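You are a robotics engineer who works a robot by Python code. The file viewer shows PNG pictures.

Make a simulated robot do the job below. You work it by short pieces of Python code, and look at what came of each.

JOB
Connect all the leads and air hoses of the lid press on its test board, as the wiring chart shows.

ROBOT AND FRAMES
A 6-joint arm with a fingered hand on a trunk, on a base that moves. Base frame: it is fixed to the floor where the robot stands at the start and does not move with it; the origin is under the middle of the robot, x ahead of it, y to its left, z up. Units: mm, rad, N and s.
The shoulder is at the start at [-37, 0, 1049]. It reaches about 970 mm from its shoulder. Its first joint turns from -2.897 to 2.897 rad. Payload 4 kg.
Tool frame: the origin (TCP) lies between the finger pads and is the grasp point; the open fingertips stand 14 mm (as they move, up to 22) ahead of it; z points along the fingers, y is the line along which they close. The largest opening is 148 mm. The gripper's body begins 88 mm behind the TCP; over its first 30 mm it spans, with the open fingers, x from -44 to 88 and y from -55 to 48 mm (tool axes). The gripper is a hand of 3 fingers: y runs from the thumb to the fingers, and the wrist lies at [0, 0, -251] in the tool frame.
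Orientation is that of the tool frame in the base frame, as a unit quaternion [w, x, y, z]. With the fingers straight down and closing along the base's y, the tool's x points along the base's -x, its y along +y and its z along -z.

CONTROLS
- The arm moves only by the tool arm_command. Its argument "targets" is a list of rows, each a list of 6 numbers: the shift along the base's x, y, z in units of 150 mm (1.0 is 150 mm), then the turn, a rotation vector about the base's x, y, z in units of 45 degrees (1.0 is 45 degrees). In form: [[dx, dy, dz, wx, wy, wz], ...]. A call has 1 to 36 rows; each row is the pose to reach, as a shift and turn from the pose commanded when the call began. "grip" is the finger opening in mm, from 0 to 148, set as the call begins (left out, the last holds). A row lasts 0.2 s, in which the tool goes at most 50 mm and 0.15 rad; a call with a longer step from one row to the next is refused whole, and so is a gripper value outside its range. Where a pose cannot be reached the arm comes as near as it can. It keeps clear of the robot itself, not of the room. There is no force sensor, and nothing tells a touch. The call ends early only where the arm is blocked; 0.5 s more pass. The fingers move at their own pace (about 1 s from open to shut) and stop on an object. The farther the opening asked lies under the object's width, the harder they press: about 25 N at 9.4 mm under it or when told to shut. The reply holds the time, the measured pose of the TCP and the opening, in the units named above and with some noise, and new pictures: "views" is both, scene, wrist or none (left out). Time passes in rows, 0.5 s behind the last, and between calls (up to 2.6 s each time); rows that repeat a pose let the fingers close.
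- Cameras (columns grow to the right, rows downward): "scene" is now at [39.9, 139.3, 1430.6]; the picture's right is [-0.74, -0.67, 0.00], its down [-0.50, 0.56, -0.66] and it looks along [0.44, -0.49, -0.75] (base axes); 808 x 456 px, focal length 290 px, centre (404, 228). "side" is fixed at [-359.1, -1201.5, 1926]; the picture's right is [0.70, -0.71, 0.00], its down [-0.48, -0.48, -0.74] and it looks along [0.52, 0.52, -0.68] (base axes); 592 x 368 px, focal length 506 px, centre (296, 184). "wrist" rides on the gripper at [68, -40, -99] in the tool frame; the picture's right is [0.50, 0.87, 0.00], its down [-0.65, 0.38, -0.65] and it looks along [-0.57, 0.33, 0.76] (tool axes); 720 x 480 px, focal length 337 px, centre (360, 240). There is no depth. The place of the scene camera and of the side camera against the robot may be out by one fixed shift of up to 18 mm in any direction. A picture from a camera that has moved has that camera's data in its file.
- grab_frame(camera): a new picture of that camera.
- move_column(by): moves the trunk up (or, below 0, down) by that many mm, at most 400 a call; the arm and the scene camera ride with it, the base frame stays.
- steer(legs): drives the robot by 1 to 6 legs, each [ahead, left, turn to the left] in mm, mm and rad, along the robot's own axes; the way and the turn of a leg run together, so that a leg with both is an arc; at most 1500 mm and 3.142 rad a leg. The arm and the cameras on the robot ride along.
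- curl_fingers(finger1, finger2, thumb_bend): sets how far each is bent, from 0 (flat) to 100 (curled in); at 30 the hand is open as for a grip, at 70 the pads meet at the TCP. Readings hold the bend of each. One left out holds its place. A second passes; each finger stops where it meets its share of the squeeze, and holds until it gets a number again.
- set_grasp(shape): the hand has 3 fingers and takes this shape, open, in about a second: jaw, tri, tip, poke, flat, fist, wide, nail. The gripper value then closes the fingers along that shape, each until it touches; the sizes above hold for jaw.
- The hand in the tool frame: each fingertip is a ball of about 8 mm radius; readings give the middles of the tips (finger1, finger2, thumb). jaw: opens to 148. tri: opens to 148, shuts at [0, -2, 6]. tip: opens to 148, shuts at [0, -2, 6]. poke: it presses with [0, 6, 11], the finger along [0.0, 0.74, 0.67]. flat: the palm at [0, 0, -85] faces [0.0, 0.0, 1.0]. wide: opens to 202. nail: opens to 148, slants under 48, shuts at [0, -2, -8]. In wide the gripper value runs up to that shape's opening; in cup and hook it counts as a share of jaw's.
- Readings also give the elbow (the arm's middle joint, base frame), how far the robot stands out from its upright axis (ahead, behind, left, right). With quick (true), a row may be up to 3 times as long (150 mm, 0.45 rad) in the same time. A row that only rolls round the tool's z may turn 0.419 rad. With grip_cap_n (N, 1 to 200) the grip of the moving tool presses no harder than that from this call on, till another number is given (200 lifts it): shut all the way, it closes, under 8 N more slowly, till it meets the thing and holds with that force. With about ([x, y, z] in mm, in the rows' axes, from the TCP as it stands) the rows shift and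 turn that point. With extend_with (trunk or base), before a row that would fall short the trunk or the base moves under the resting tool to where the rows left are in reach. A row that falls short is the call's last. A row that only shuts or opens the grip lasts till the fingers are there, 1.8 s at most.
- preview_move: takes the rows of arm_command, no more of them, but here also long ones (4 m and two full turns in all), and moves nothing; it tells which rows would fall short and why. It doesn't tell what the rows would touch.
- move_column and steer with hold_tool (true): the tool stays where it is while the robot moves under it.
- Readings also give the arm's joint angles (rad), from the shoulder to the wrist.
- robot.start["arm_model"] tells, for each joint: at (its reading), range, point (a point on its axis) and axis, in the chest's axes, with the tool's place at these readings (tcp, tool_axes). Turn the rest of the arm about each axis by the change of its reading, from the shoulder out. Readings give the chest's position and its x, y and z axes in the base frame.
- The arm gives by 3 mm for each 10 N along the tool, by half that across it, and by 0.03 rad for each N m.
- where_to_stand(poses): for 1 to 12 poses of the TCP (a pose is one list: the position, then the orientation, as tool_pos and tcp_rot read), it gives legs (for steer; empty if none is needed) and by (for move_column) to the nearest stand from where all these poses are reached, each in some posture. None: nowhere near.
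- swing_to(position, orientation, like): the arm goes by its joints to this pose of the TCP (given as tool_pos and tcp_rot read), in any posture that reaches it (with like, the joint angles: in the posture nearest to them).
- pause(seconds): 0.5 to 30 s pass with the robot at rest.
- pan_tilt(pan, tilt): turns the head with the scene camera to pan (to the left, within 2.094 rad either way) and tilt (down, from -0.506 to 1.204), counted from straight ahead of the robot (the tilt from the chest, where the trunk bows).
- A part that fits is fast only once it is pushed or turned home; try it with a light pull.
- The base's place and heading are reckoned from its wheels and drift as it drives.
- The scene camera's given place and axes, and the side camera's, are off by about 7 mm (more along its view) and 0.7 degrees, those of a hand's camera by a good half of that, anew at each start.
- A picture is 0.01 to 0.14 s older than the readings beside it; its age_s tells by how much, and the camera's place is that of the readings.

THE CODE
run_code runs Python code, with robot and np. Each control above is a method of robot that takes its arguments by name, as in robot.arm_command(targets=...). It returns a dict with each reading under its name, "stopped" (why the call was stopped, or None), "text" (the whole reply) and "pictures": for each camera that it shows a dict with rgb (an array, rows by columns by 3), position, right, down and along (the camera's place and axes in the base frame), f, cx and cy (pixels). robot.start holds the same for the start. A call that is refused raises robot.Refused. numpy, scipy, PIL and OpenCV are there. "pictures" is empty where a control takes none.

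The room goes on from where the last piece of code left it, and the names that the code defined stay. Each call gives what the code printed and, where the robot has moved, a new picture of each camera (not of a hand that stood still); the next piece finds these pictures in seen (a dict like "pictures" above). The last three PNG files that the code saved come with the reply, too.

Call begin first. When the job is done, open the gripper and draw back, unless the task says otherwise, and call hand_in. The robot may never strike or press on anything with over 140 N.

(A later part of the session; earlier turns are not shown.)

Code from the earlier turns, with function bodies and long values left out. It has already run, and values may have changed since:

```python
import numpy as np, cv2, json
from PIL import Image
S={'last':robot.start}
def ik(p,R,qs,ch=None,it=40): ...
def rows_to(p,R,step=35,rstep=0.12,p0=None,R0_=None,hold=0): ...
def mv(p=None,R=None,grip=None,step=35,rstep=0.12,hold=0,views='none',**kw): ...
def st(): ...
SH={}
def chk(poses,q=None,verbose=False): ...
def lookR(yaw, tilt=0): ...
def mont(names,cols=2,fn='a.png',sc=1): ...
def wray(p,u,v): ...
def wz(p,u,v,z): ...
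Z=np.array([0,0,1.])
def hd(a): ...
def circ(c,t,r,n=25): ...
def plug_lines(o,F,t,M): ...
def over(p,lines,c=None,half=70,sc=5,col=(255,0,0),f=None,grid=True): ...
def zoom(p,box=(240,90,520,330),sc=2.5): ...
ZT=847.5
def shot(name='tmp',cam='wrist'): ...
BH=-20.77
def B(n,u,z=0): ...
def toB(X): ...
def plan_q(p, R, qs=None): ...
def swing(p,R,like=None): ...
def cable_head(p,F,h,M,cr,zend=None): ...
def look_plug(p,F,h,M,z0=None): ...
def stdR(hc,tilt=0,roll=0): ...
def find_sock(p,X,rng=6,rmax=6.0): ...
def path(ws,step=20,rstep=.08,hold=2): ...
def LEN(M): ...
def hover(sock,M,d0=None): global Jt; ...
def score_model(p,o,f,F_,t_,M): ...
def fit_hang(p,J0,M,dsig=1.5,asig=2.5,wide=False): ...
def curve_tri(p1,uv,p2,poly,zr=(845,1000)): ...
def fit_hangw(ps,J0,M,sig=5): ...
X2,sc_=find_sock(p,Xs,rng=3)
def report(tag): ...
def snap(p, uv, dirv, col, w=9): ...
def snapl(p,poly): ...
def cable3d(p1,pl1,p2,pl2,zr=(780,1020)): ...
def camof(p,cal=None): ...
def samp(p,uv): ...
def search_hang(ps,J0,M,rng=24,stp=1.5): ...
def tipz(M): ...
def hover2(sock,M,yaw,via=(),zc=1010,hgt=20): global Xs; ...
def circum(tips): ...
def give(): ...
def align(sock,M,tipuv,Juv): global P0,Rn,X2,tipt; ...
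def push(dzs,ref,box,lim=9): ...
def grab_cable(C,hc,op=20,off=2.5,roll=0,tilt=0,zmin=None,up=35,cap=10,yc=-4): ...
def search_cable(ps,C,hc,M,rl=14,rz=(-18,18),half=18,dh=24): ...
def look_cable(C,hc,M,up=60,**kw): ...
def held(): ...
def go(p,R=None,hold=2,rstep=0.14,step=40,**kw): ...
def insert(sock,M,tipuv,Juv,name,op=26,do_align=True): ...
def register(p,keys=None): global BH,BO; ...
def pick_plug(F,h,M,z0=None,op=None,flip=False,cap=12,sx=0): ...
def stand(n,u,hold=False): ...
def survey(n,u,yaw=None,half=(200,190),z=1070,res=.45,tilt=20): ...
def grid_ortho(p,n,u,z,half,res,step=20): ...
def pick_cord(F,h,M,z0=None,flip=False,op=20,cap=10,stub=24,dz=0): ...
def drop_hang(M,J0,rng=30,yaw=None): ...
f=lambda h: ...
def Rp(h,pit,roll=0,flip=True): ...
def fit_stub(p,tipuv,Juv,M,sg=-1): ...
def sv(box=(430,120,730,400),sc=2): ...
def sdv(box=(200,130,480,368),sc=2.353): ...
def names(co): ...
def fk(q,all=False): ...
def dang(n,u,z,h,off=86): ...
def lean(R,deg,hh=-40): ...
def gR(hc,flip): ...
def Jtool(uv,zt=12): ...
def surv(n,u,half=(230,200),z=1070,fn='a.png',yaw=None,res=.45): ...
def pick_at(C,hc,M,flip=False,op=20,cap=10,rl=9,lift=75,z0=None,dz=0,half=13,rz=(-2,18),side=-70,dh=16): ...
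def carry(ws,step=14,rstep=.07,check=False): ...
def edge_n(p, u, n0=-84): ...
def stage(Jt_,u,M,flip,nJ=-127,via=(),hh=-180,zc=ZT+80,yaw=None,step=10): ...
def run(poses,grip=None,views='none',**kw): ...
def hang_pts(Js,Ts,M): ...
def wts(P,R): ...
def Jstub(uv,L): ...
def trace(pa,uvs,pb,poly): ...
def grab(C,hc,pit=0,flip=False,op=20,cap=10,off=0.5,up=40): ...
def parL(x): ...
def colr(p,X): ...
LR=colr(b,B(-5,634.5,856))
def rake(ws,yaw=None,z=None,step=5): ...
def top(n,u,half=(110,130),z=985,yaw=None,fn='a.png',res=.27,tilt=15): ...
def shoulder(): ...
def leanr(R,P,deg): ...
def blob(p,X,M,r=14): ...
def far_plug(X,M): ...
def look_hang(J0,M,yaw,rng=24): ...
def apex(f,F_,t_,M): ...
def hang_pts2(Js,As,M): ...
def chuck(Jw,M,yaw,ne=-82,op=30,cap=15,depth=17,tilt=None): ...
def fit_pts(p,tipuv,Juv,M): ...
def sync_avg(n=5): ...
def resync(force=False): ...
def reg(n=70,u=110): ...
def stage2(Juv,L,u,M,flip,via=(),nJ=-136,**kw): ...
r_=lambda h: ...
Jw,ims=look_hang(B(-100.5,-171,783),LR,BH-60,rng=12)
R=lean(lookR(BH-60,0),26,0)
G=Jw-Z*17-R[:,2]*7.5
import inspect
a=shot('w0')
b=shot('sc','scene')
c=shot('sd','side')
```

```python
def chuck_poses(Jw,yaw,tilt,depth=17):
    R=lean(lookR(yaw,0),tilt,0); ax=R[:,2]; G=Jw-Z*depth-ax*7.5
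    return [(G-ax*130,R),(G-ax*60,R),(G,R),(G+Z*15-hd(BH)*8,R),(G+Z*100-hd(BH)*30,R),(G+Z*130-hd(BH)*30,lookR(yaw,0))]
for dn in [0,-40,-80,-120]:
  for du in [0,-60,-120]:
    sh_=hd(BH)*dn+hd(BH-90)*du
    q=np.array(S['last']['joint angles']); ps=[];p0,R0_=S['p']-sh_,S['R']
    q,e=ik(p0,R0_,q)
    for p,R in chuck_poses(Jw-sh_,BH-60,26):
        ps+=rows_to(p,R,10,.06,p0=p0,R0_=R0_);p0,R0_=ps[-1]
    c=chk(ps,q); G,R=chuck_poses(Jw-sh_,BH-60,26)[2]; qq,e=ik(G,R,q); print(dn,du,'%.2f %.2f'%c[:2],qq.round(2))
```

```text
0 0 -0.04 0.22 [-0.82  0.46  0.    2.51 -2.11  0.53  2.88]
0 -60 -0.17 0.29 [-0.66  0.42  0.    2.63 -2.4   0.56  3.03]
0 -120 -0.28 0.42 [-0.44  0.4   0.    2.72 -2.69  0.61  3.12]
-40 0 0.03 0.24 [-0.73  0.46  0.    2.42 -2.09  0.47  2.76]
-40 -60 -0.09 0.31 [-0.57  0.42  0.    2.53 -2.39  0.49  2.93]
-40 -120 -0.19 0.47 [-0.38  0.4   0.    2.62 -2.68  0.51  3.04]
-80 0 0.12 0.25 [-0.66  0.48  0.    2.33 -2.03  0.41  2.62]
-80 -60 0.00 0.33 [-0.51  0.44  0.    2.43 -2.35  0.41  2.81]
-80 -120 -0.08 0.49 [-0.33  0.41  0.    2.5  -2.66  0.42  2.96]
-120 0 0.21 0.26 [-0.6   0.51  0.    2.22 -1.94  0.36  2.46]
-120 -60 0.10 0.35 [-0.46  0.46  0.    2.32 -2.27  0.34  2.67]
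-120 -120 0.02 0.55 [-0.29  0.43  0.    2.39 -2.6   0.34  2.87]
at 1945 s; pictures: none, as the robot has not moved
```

```python
mv(S['p']+Z*60,step=15); stand(-485,55); sync_avg(3)
Jw,ims=look_hang(Jw,LR,BH-60,rng=30); mont(ims); print(toB(Jw),edge_n(SH['oh1'],toB(Jw)[1])); mont(['oh1','oh2'],2,'b.png')
```

```text
stand [-476.88   52.54    0.  ] -0.372
sync [ 0.1 -0.  -0.1] [-0. -0.  0.]
J [342.28  73.89 785.95] B [-101.65 -175.42  785.95] lean [ 2.37 -0.25] score [np.float32(14.2), np.float32(10.5)]
[-101.65 -175.42  785.95] (np.float64(-88.5), np.float32(60.523838))
at 1954 s; pictures: scene, wrist, side, a.png, b.png
```

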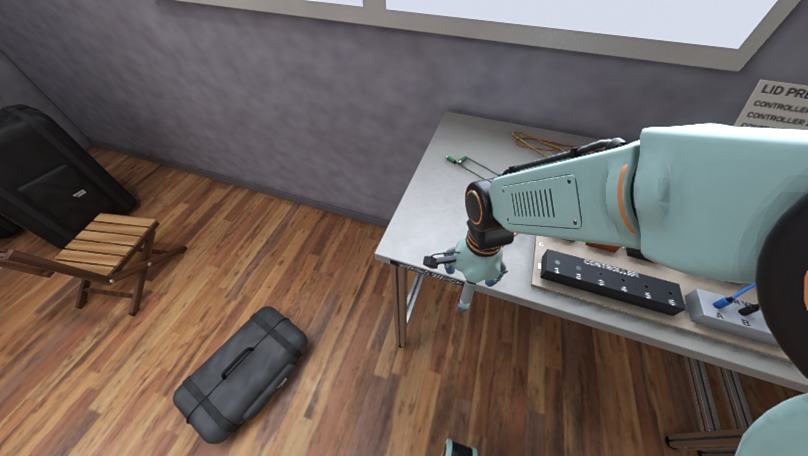

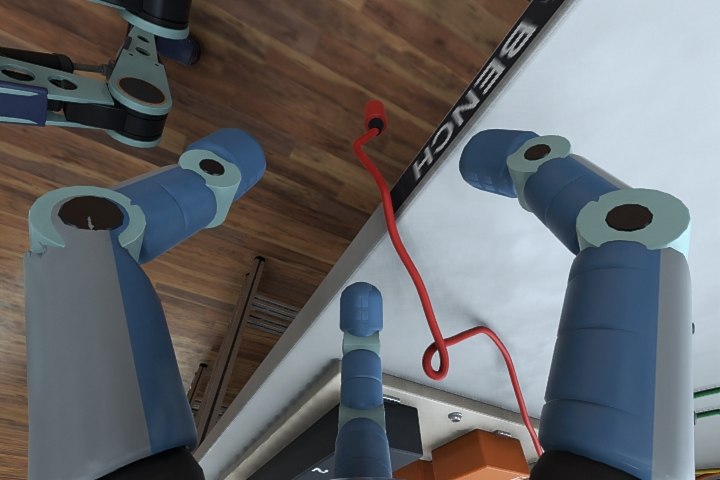

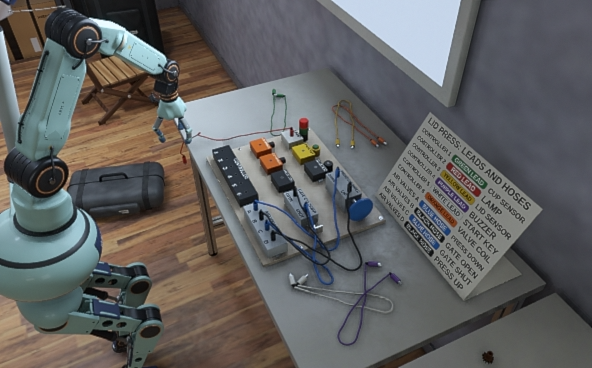

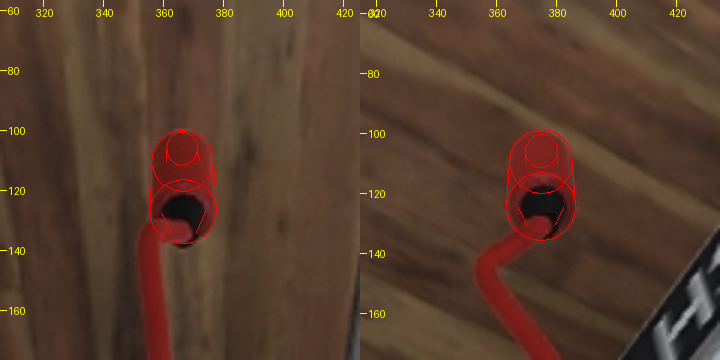

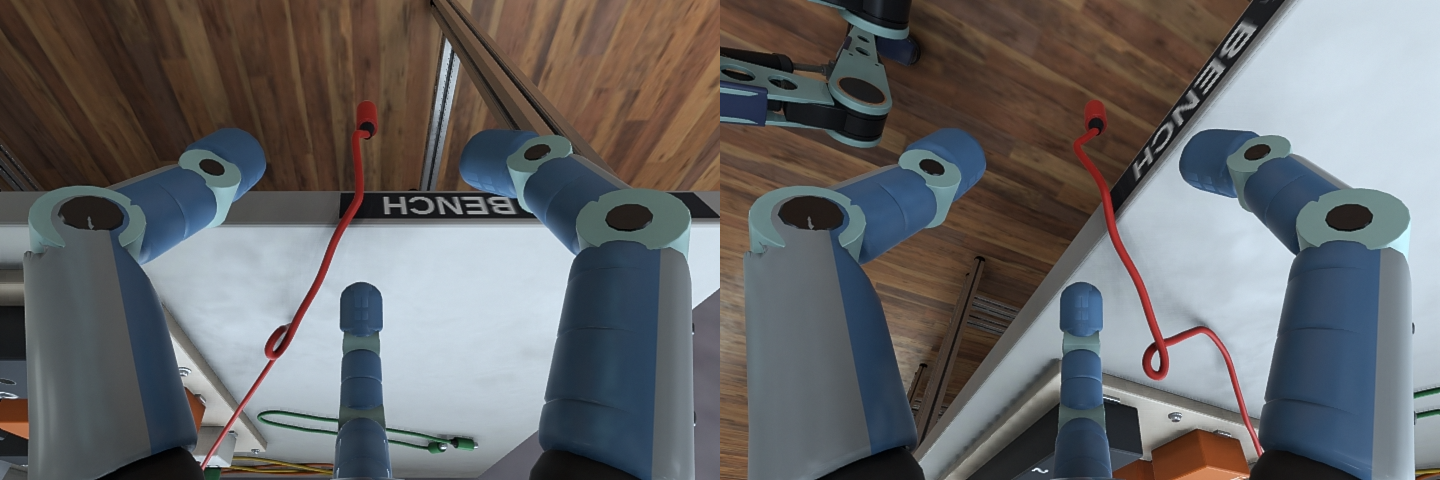

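```python
ps=chuck_poses(Jw,BH-60,32,depth=18); print(chk(path(ps[:3]))); G,R=ps[2]; ax=R[:,2]
run(path([(S['p']-hd(BH)*40+Z*10,S['R']),(G-ax*90,R)],step=15,rstep=.07),grip=34); resync()
mv(G-ax*40,step=8,hold=3); a=shot('t1'); st()
ims=[over(a,plug_lines(camof(a)[0],Jw-Z*35,-Z,LR),c=(360,200),half=110,sc=3)]; mont(ims,1); Image.fromarray(sdv((130,90,250,210),5)).save('b.png')
```

```text
(np.float64(0.10793059104719882), np.float64(0.3290985477711039), array([-0.67,  0.53,  0.  ,  2.29, -2.14,  0.52,  2.74]))
t 1958.7 pos [318.4  82.3 808.1] err [-0.38 -0.6  -0.13] rerr [ 0.07 -0.09 -0.02] g 32.5 q [-0.719, 0.414, 0.0, 2.363, -2.019, 0.511, 2.644]
at 1959 s; pictures: scene, wrist, side, a.png, b.png
```

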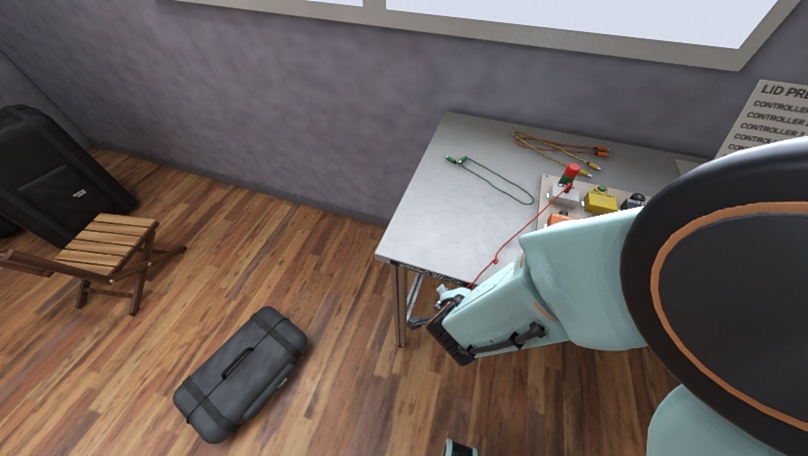

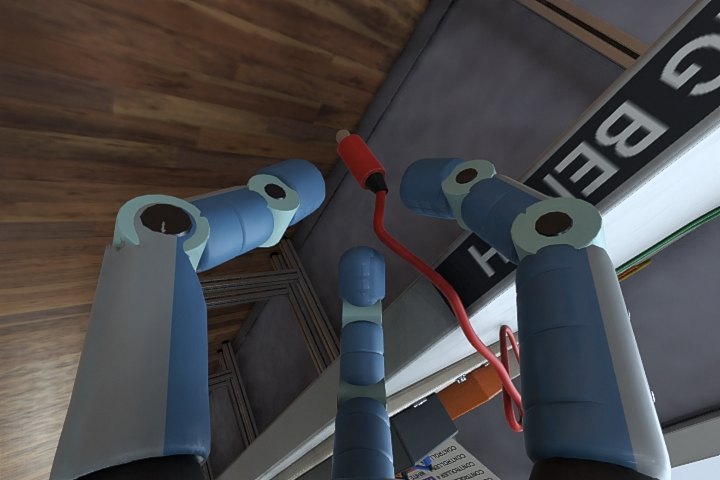

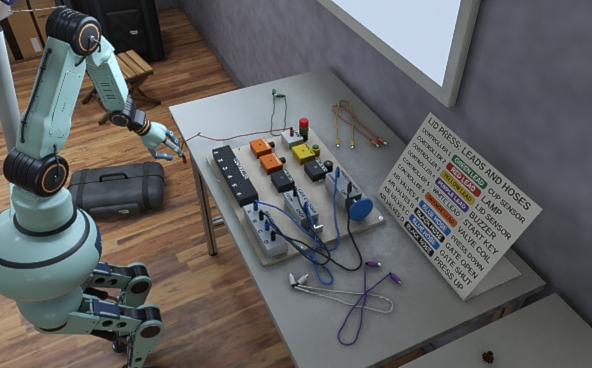

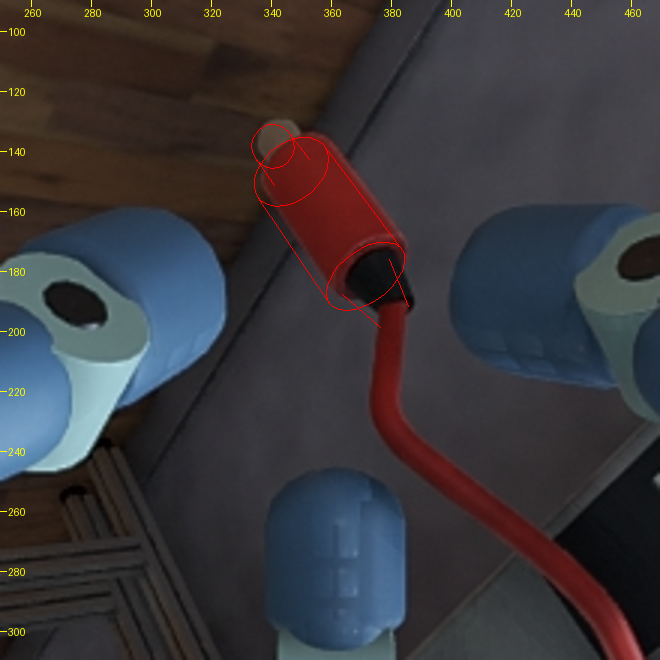

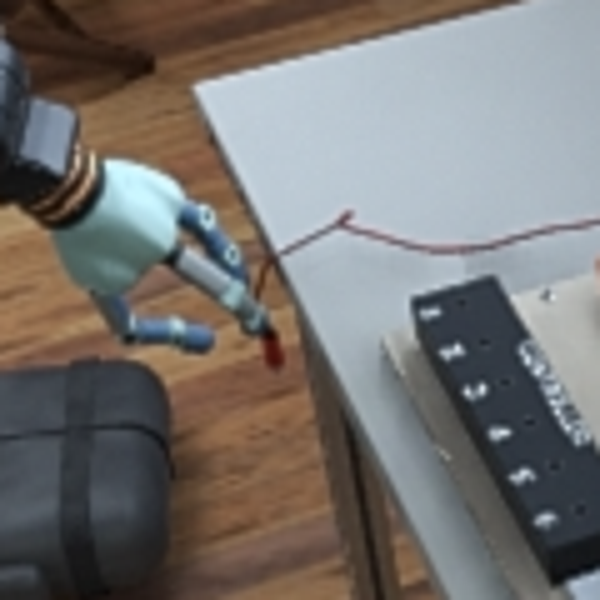

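```python
a=SH['t1']
for uv in [(660,8),(545,170),(420,275),(300,395)]:
    o,d=wray(a,*uv); nb=toB(o); db=toB(o+d)-nb; 
    print([ (ne,(nb+db*(ne-nb[0])/db[0]).round(1)) for ne in (-85,)])
G=G+Z*1
for s_ in (25,15,7,0):
    mv(G-ax*s_,step=4,hold=2); e,p=give(); print(s_,e,S['last']['fingertips'])
    if np.linalg.norm(e)>2.5: break
Image.fromarray(zoom(p,(200,90,560,390),2.5)).save('a.png')
```

```text
[(-85, array([ -85. , -275.6,  814. ]))]
[(-85, array([ -85. , -225.8,  825. ]))]
[(-85, array([ -85. , -157.3,  819.8]))]
[(-85, array([-85. , -15.3, 819.9]))]
25 [-1.21 -2.12 -0.93] [[22.2, 11.3, 6.3], [-20.8, 12.3, 5.8], [-0.4, -24.7, 6.2]]
at 1960 s; pictures: scene, wrist, side, a.png
```

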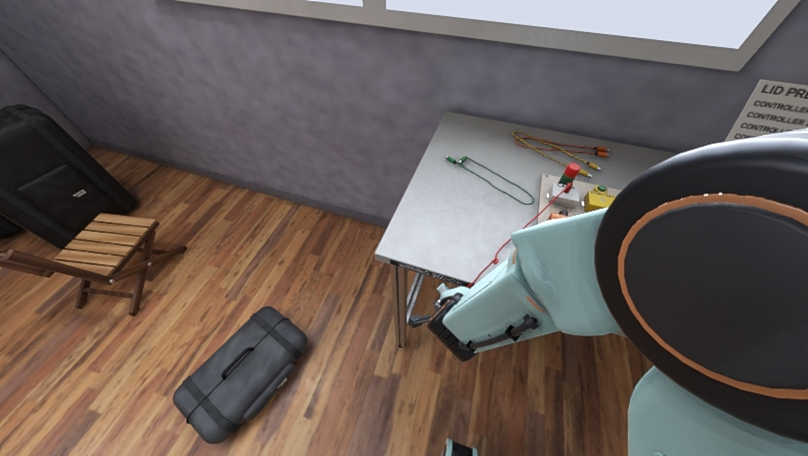

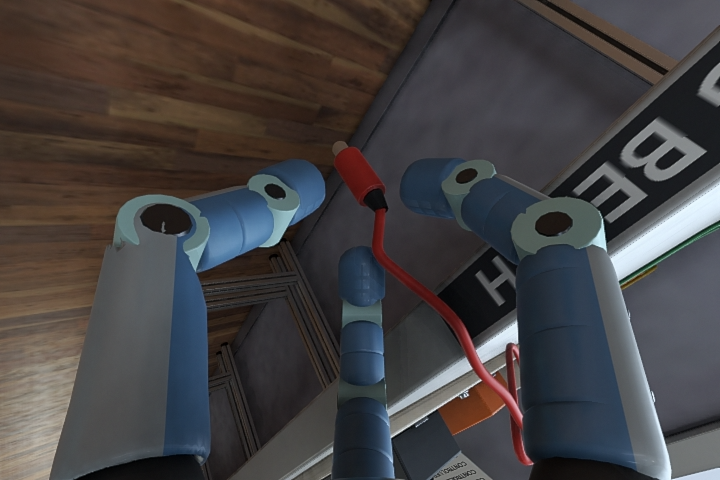

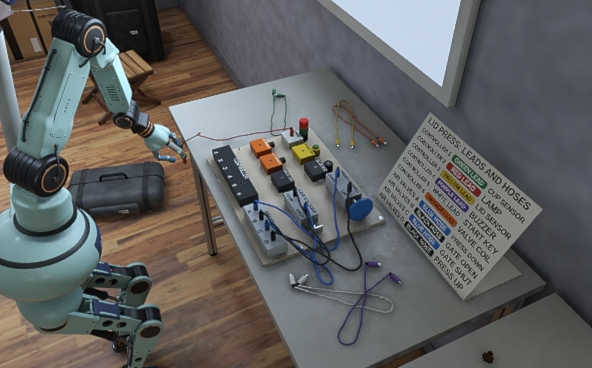

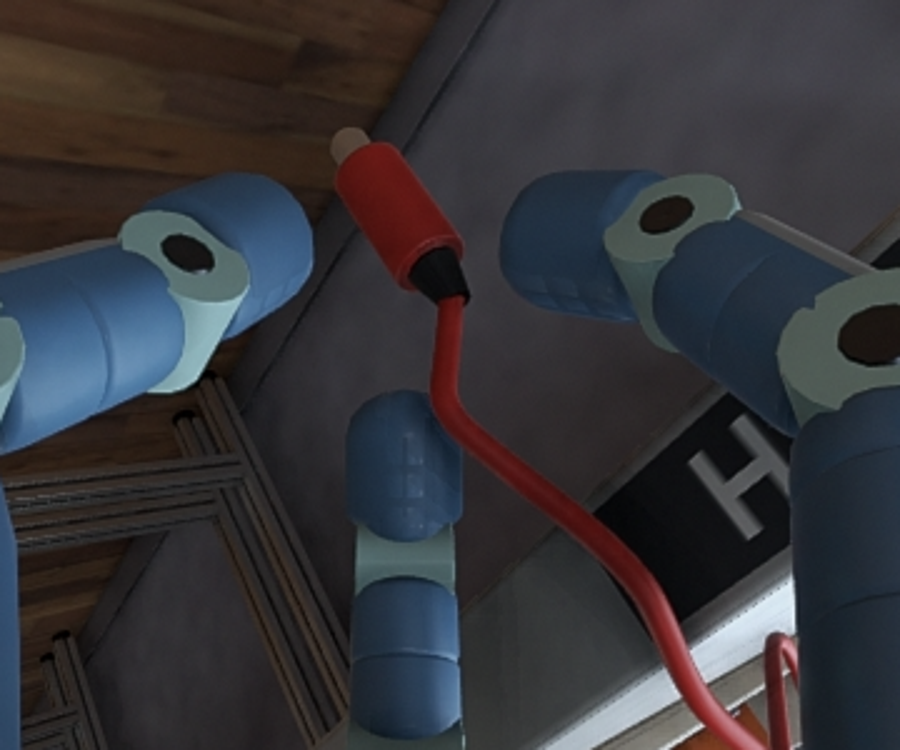

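```python
ims=[]
for s_ in (16,8,0):
    mv(G-ax*s_,step=4,hold=3); e,p=give(); print(s_,e,S['last']['fingertips']); ims.append(zoom(p,(270,120,470,340),2.2))
    if np.linalg.norm(e)>3.5: break
mont(ims,3)
```

```text
16 [-1.67 -1.61  0.05] [[22.2, 11.3, 6.3], [-20.8, 12.3, 5.8], [-0.4, -24.7, 6.2]]
8 [-1.03 -0.84  0.23] [[22.2, 11.3, 6.3], [-20.8, 12.3, 5.8], [-0.4, -24.7, 6.2]]
0 [-2.03  0.22  0.62] [[22.2, 11.3, 6.3], [-20.8, 12.3, 5.8], [-0.4, -24.7, 6.2]]
at 1964 s; pictures: scene, wrist, side, a.png
```

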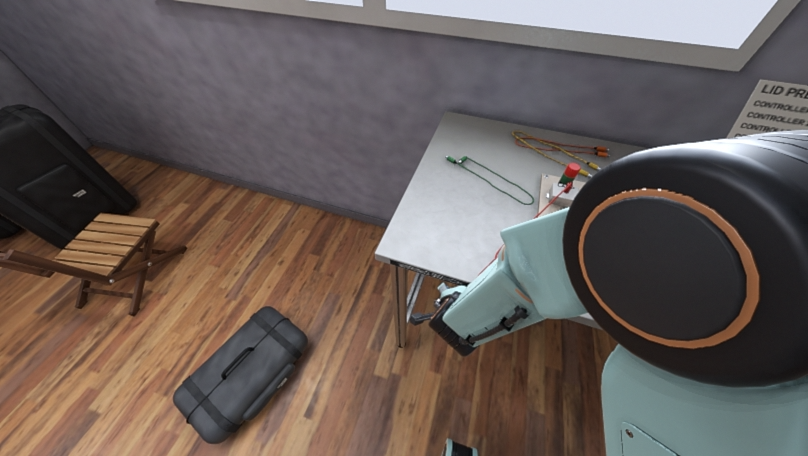

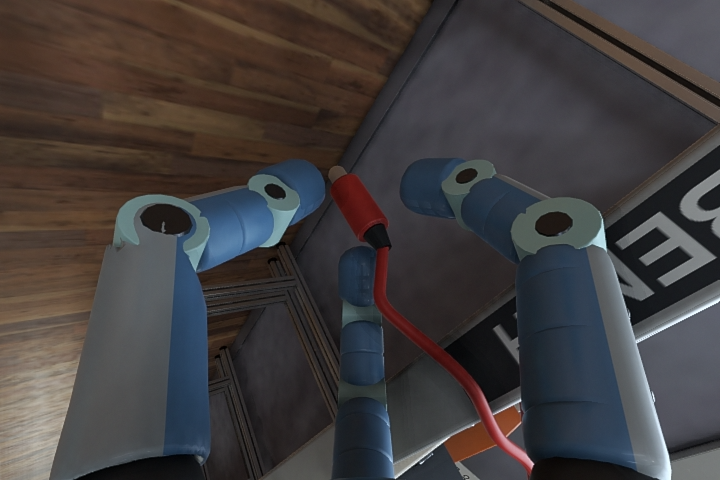

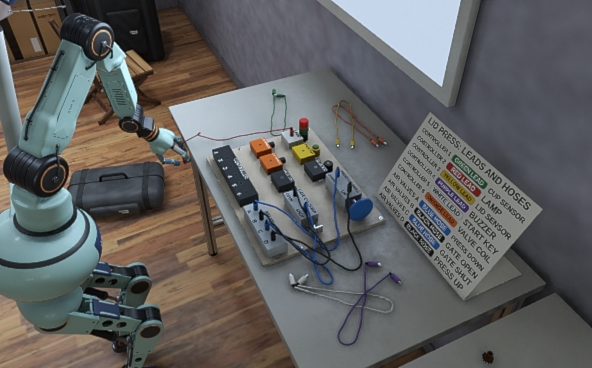

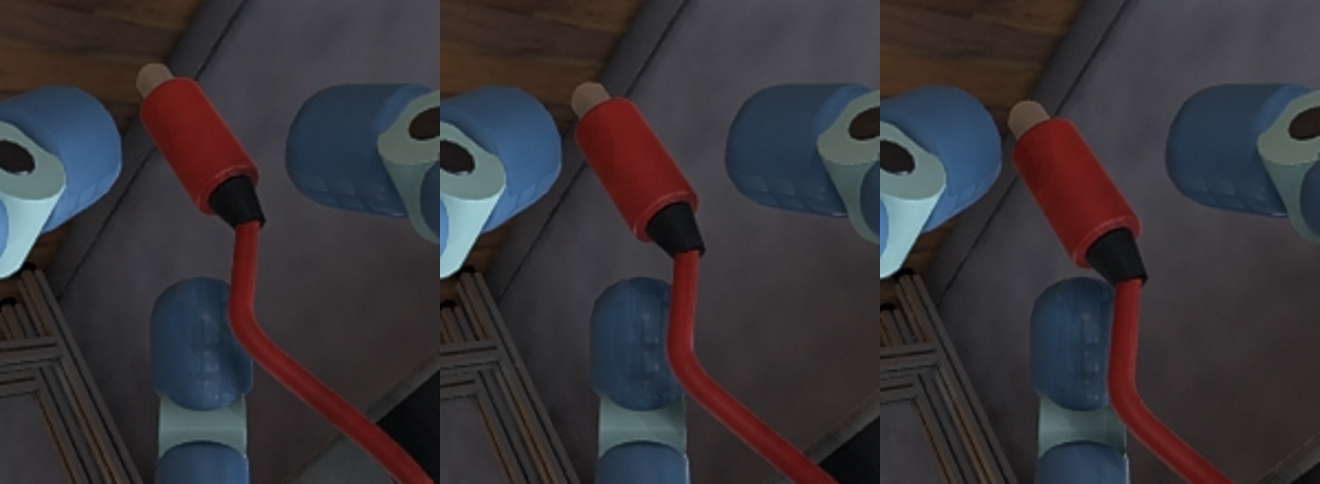

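```python
ims=[]
for g in (22,16,0):
    mv(grip=g,hold=4,grip_cap_n=15); p=shot('ch0'); ims.append(zoom(p,(270,120,470,340),2.2)); print(S['last']['fingertips'],S['last']['grip_width'],circum(S['last']['fingertips']))
mont(ims,3)
```

```text
[[16.2, 9.9, 5.7], [-15.8, 8.7, 6.7], [0.6, -19.1, 6.3]] 21.8 [ 0.56 -0.39]
[[11.6, 6.7, 4.8], [-11.3, 5.8, 5.3], [-0.1, -13.2, 3.5]] 17.0 [ 0.4 -0.1]
[[10.6, 6.0, 5.0], [-11.4, 5.4, 3.3], [0.2, -12.2, 4.3]] 17.3 [-0.24  0.13]
at 1969 s; pictures: scene, wrist, side, a.png
```

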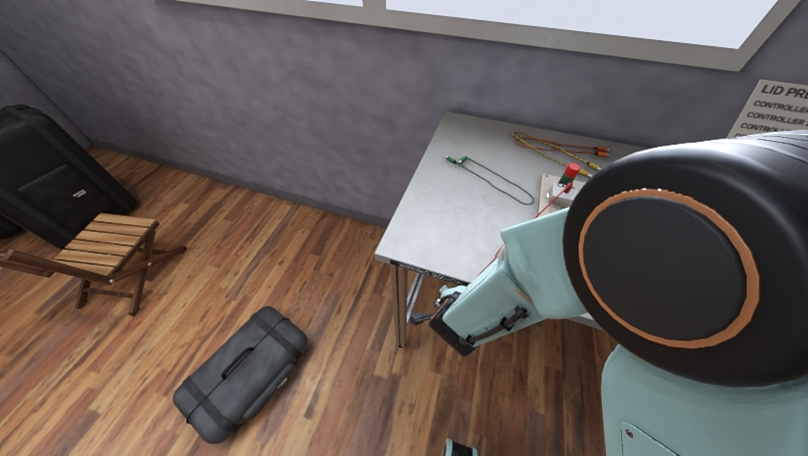

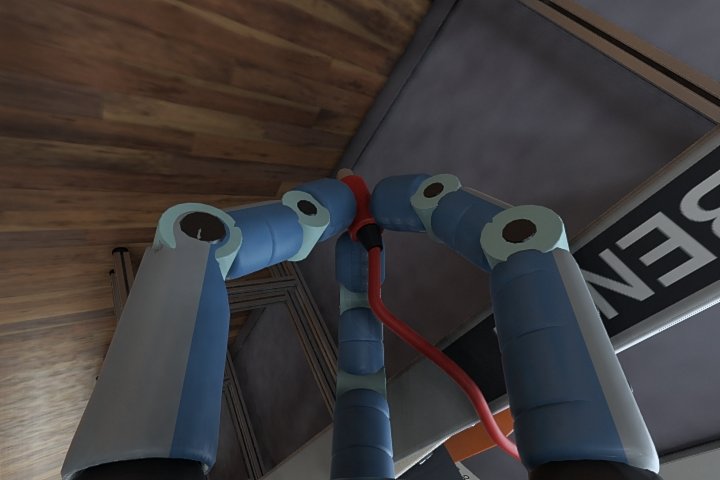

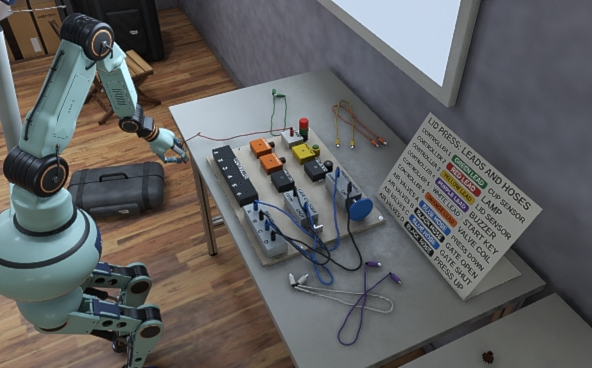

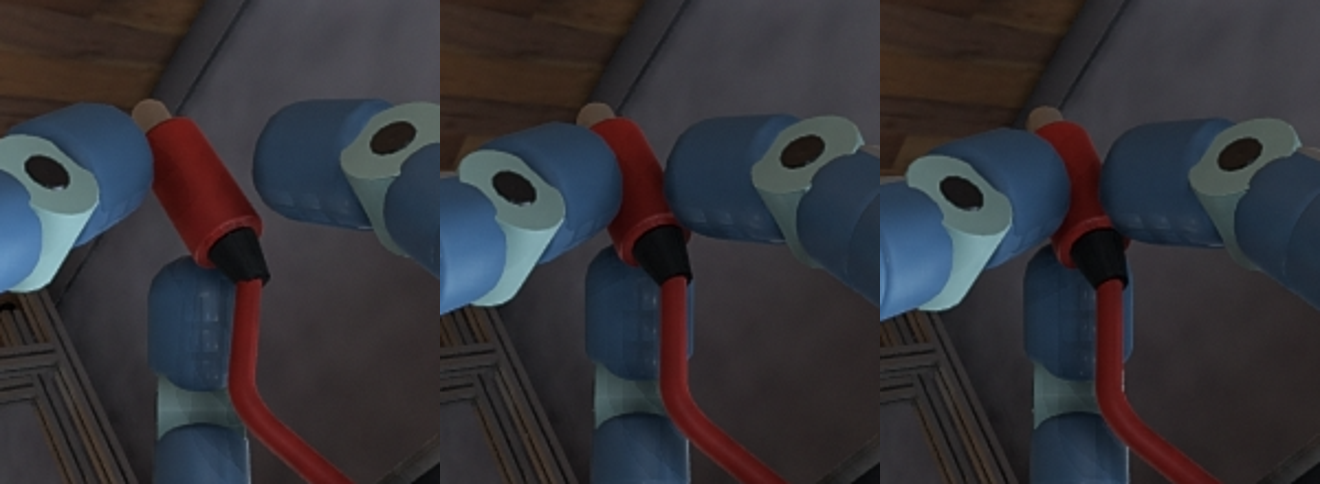

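```python
ims=[]
for k in range(3):
    mv(grip=15,hold=3); mv(grip=0,hold=5,grip_cap_n=22); p=shot('ch0'); ims.append(zoom(p,(300,140,420,290),3.5)); print(S['last']['fingertips'],S['last']['grip_width'],circum(S['last']['fingertips']))
mont(ims,3)
```

```text
[[10.8, 5.4, 4.0], [-10.8, 5.9, 4.0], [-0.2, -11.6, 3.4]] 17.7 [-0.13  0.4 ]
[[11.0, 5.4, 3.5], [-10.8, 5.6, 4.0], [-0.1, -11.3, 2.1]] 17.9 [0.05 0.63]
[[11.2, 4.6, 2.8], [-10.6, 4.5, 3.6], [-0.4, -11.7, 2.7]] 17.6 [0.32 0.05]
at 1976 s; pictures: scene, wrist, side, a.png
```

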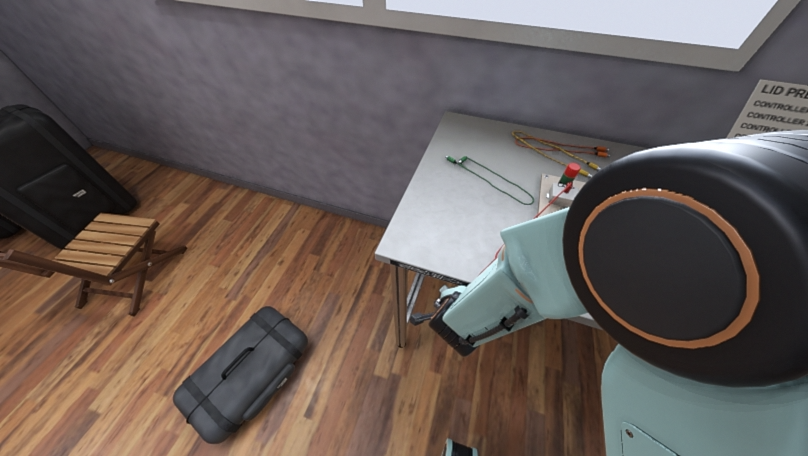

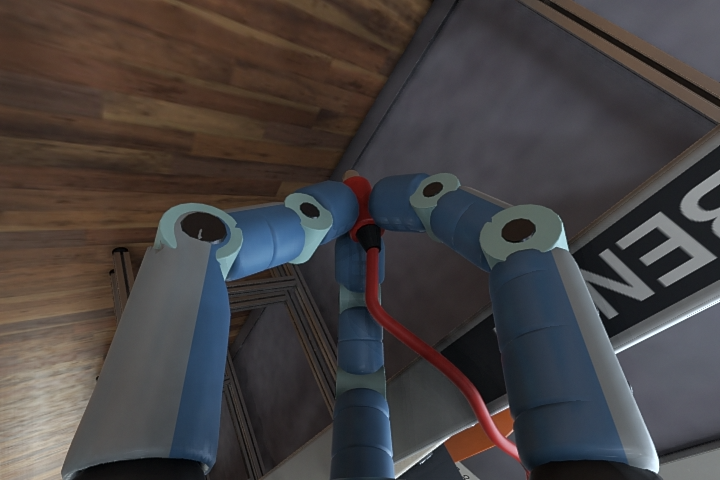

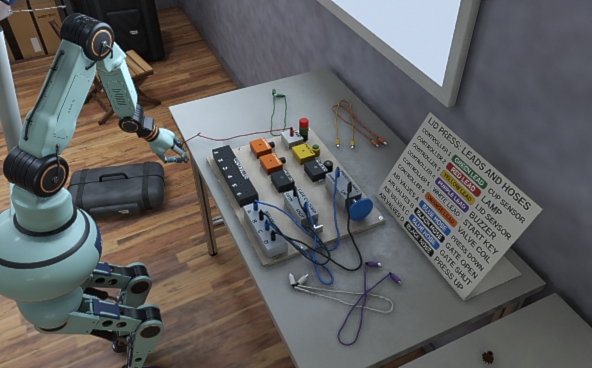

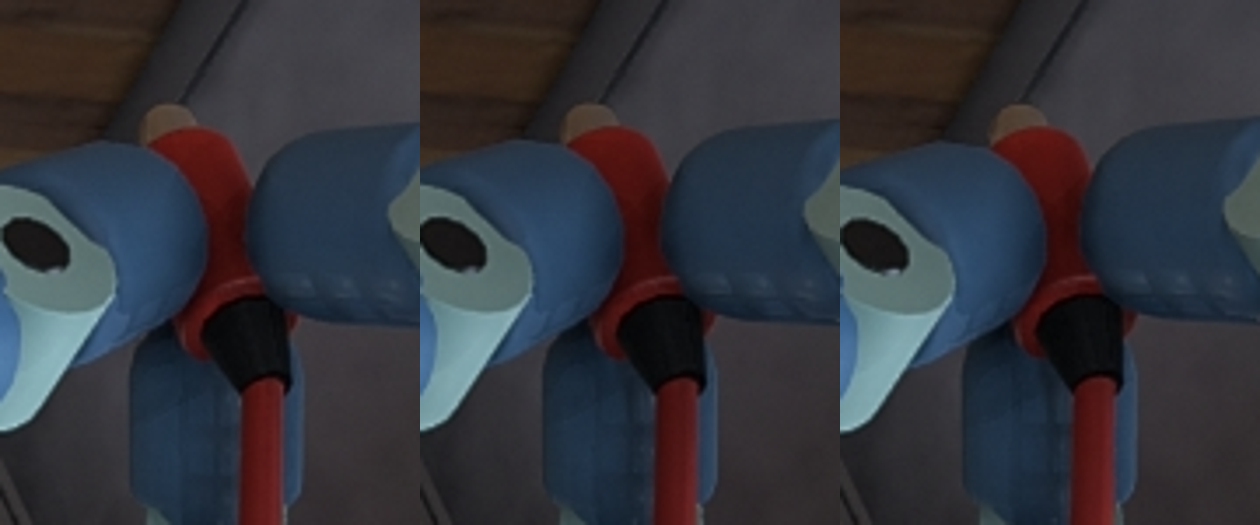

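```python
ims=[]
for k in range(6):
    mv(grip=14,hold=2); mv(grip=0,hold=4,grip_cap_n=22)
    if k%2: p=shot('ch0'); ims.append(over(p,[],c=(362,215),half=60,sc=4)); print(S['last']['fingertips'],S['last']['grip_width'],circum(S['last']['fingertips']))
mont(ims,3); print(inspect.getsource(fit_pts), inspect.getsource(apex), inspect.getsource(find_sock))
```

```text
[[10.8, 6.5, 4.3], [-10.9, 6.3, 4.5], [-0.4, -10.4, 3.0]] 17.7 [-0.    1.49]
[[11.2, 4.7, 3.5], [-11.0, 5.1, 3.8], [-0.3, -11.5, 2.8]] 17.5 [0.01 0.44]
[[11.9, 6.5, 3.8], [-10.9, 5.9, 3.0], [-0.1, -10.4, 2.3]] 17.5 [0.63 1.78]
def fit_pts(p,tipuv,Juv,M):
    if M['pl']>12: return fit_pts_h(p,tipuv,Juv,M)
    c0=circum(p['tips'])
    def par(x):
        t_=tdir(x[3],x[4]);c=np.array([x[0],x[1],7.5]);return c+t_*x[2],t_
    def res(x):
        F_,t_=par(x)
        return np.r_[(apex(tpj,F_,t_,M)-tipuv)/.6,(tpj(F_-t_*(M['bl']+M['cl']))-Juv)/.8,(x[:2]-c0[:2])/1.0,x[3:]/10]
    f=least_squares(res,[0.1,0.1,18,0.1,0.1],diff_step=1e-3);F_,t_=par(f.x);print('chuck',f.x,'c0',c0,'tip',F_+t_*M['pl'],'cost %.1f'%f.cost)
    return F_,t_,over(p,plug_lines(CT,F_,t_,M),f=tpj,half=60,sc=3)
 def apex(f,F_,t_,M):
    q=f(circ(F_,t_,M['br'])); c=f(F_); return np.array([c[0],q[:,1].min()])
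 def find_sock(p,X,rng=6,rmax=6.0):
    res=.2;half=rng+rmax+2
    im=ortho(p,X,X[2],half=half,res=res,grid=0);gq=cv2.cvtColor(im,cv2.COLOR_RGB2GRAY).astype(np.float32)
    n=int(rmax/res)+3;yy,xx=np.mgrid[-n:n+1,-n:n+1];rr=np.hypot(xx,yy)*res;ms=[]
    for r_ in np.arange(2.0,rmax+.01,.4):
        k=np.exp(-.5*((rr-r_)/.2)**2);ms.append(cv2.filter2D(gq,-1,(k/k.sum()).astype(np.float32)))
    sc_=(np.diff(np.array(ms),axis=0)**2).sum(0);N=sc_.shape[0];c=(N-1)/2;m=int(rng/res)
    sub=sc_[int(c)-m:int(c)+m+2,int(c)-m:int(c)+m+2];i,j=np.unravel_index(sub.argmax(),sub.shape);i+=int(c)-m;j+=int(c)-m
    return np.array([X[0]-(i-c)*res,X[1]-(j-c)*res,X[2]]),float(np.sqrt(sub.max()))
at 1990 s; pictures: scene, wrist, side, a.png
```

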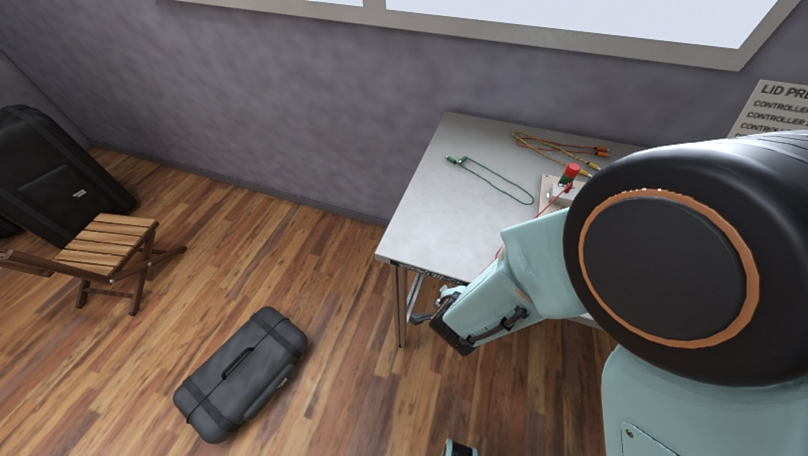

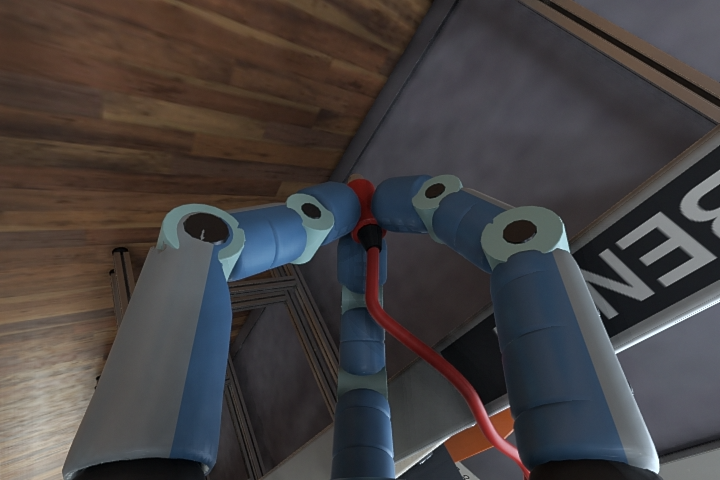

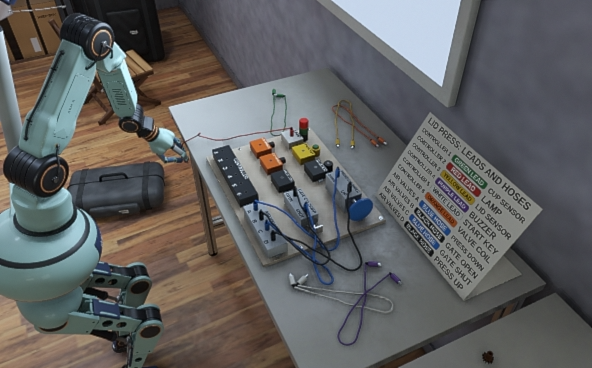

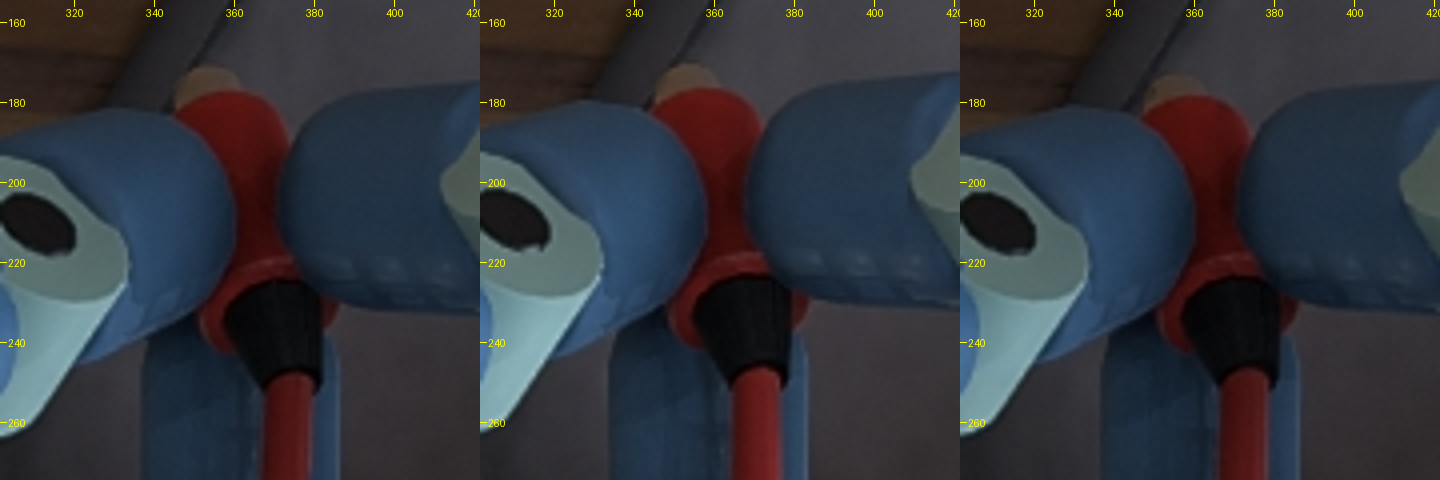

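```python
G=S['p'].copy(); R=S['R']
mv(G+Z*25-hd(BH)*10,step=5); mv(G+Z*75-hd(BH)*22,lean(lookR(BH-60,0),15,0),step=8,rstep=.05); mv(G+Z*150-hd(BH)*10,lookR(BH-60,0),step=12,rstep=.06,hold=2)
print(S['last']['fingertips'])
im=hover2('c2',LR,BH-30,via=[(B(-50,-90,1010),BH-40)],zc=1000); Image.fromarray(im).save('a.png')
```

```text
[[11.5, 5.2, 3.5], [-11.6, 5.6, 2.6], [-0.1, -10.4, 2.3]]
t 2001.4 pos [ 357.3 -167.2  950.6] err [-1.79 -0.73 -0.5 ] rerr [-0.1   0.24  0.06] g 17.5 q [-0.017, 0.312, 0.0, 1.662, -0.003, 0.99, -0.51]
[[11.5, 5.2, 3.5], [-11.6, 5.6, 2.6], [-0.1, -10.4, 2.3]]
socket vs map [2.3 2.5 0. ] 88
at 2001 s; pictures: scene, wrist, side, a.png
```

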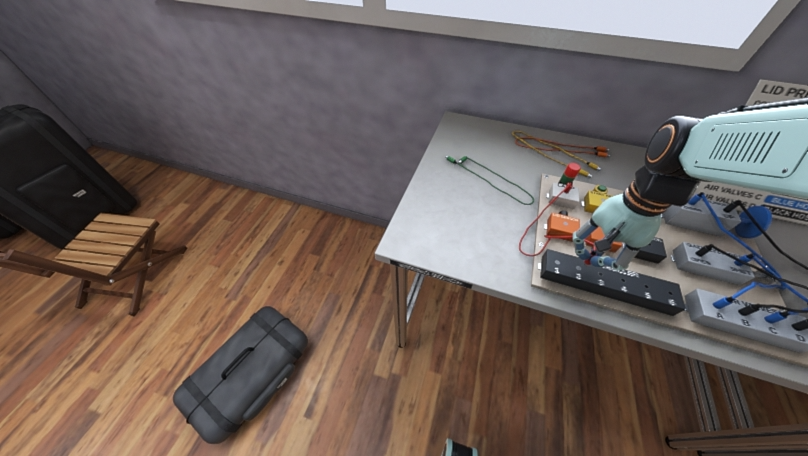

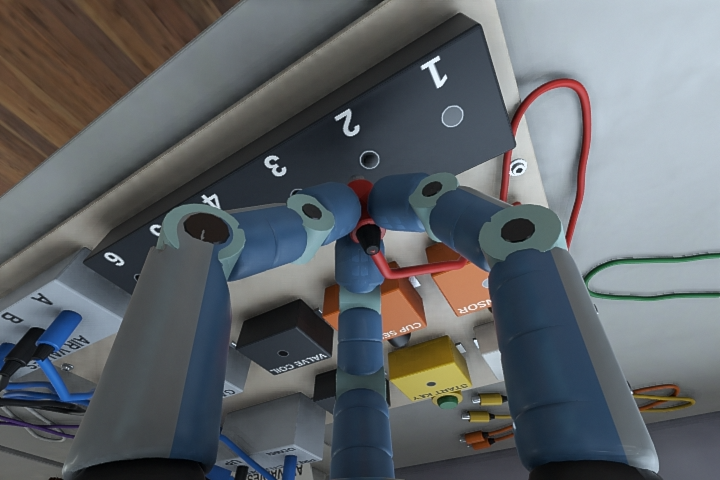

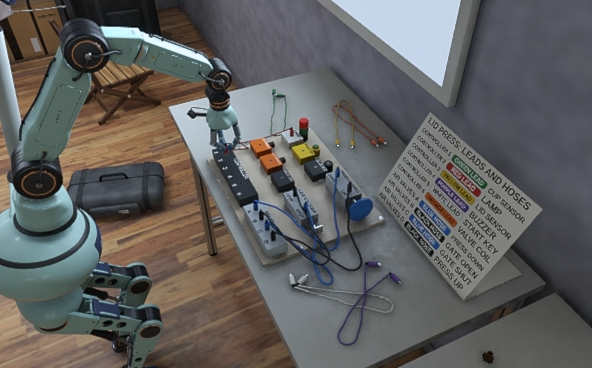

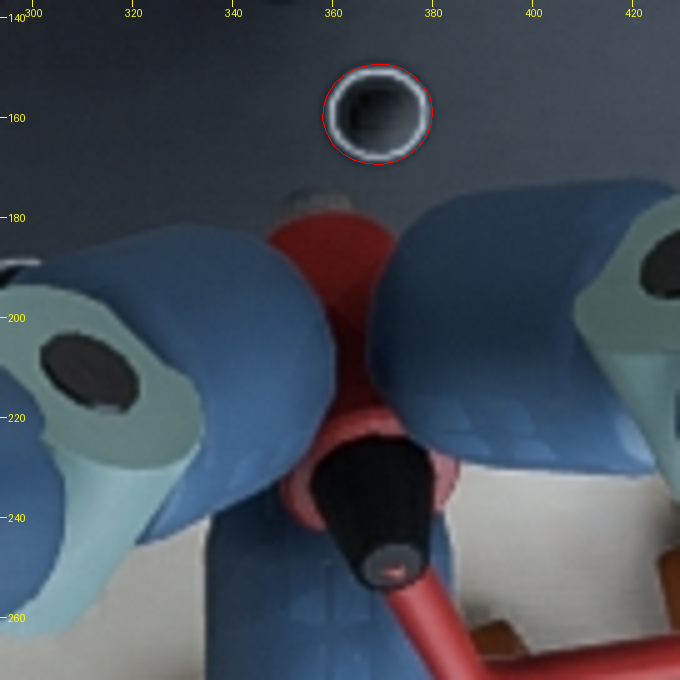

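```python
im=align('c2',LR,(359.5,178.7),(372,249.5)); mont([im,cv2.resize(over(SH['ch2'],[circ(X2,Z,5.5)],c=(362,205),half=60,sc=3),(360,360))],2,'b.png')
insert('c2',LR,(359.5,178.7),(372,249.5),'red',op=24,do_align=False)
```

```text
chuck [-0.38  1.34 19.78  7.81 -0.81] c0 [-0.12  1.68] tip [-0.81 -2.82 37.79] cost 0.4
again [-0.9  0.1  0. ] 67
-1:-0.3/0.7 -4:-2.7/1.3 -7:-4.7/2.3 -10:-6.5/3.5 -13:-8.0/5.0 -16:-11.5/4.5 -18.5:-12.5/6.0 -21:-12.9/8.1 cone [1.4 3.8] centre [-0.52  2.42]
pull: give 0.2 cone [0.1 1.2]
seated face vs socket [ 0.07 -0.1  -0.11]
{'A': 'blue1', 'down': 'blue1', 'C': 'blue2', 'shut': 'blue2', 'up': 'black1', 'D': 'black1', 'open': 'black2', 'B': 'black2', 'lamp': 'red', 'c2': 'red'}
at 2019 s; pictures: scene, wrist, side, b.png, a.png
```

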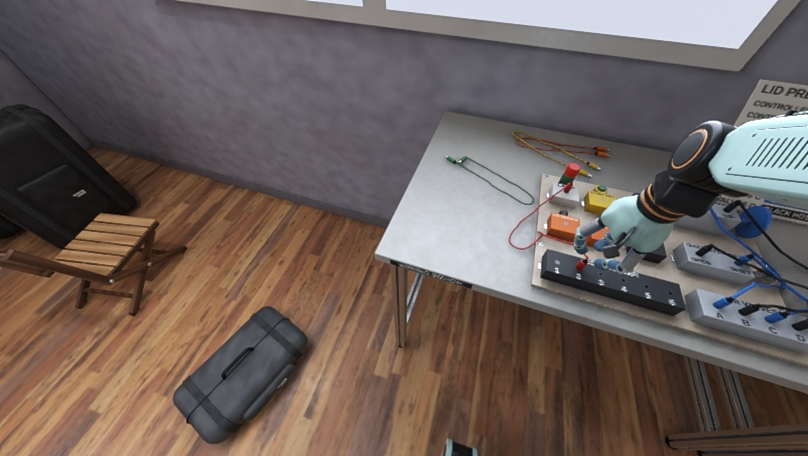

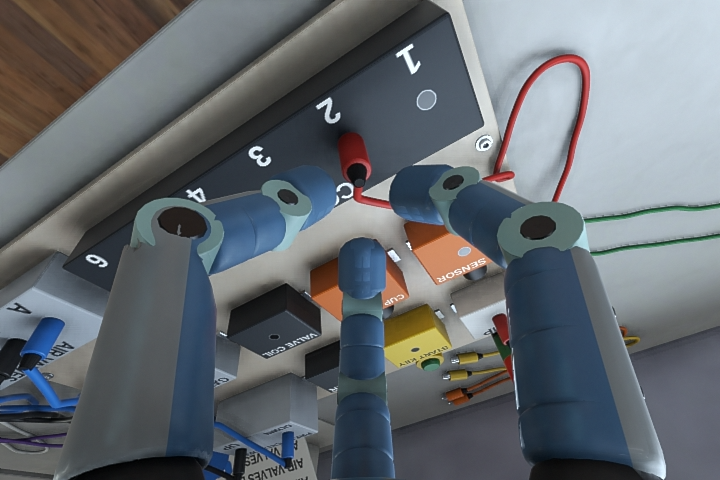

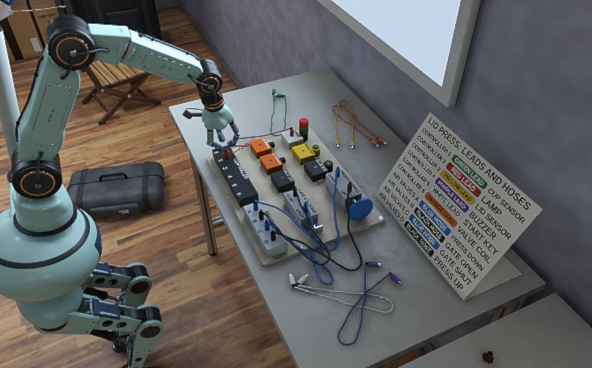

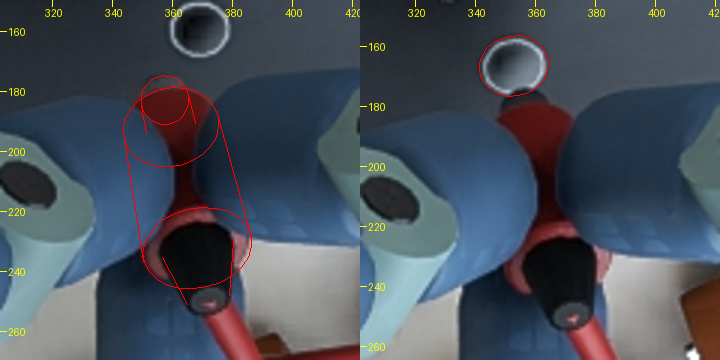

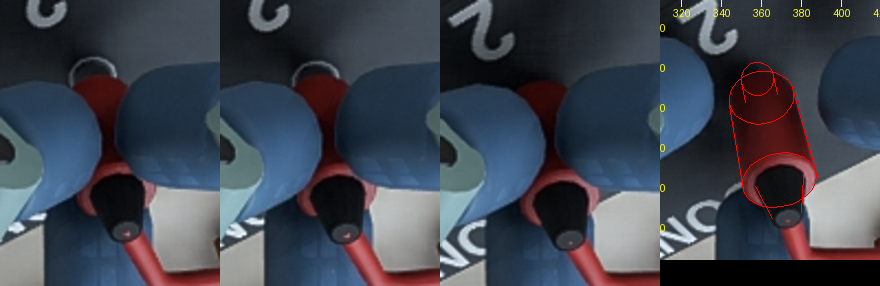

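```python
mv(np.r_[S['p'][:2],1060],step=20); go(B(-60,-20,1080),lookR(BH,0))
stand(-270,-90); sync_avg(3); reg(n=120,u=60)
surv(230,-190,half=(200,200))
```

```text
stand [-275.7   -90.05    0.  ] -0.372
sync [0.1 0.1 0.1] [-0.  0.  0.]
sync [0.36 0.59 0.2 ] [ 0.04  0.12 -0.04]
register 4 shift [-0.1  4.6] turn -0.09
t 2036.0 pos [ 629.9  -16.8 1069. ] err [ 0.4  -0.64 -1.  ] rerr [-0.27 -0.02  0.28] g 147.4 q [-0.19, 0.476, 0.0, 1.079, 0.026, 1.754, -0.86]
at 2036 s; pictures: scene, wrist, side, a.png
```

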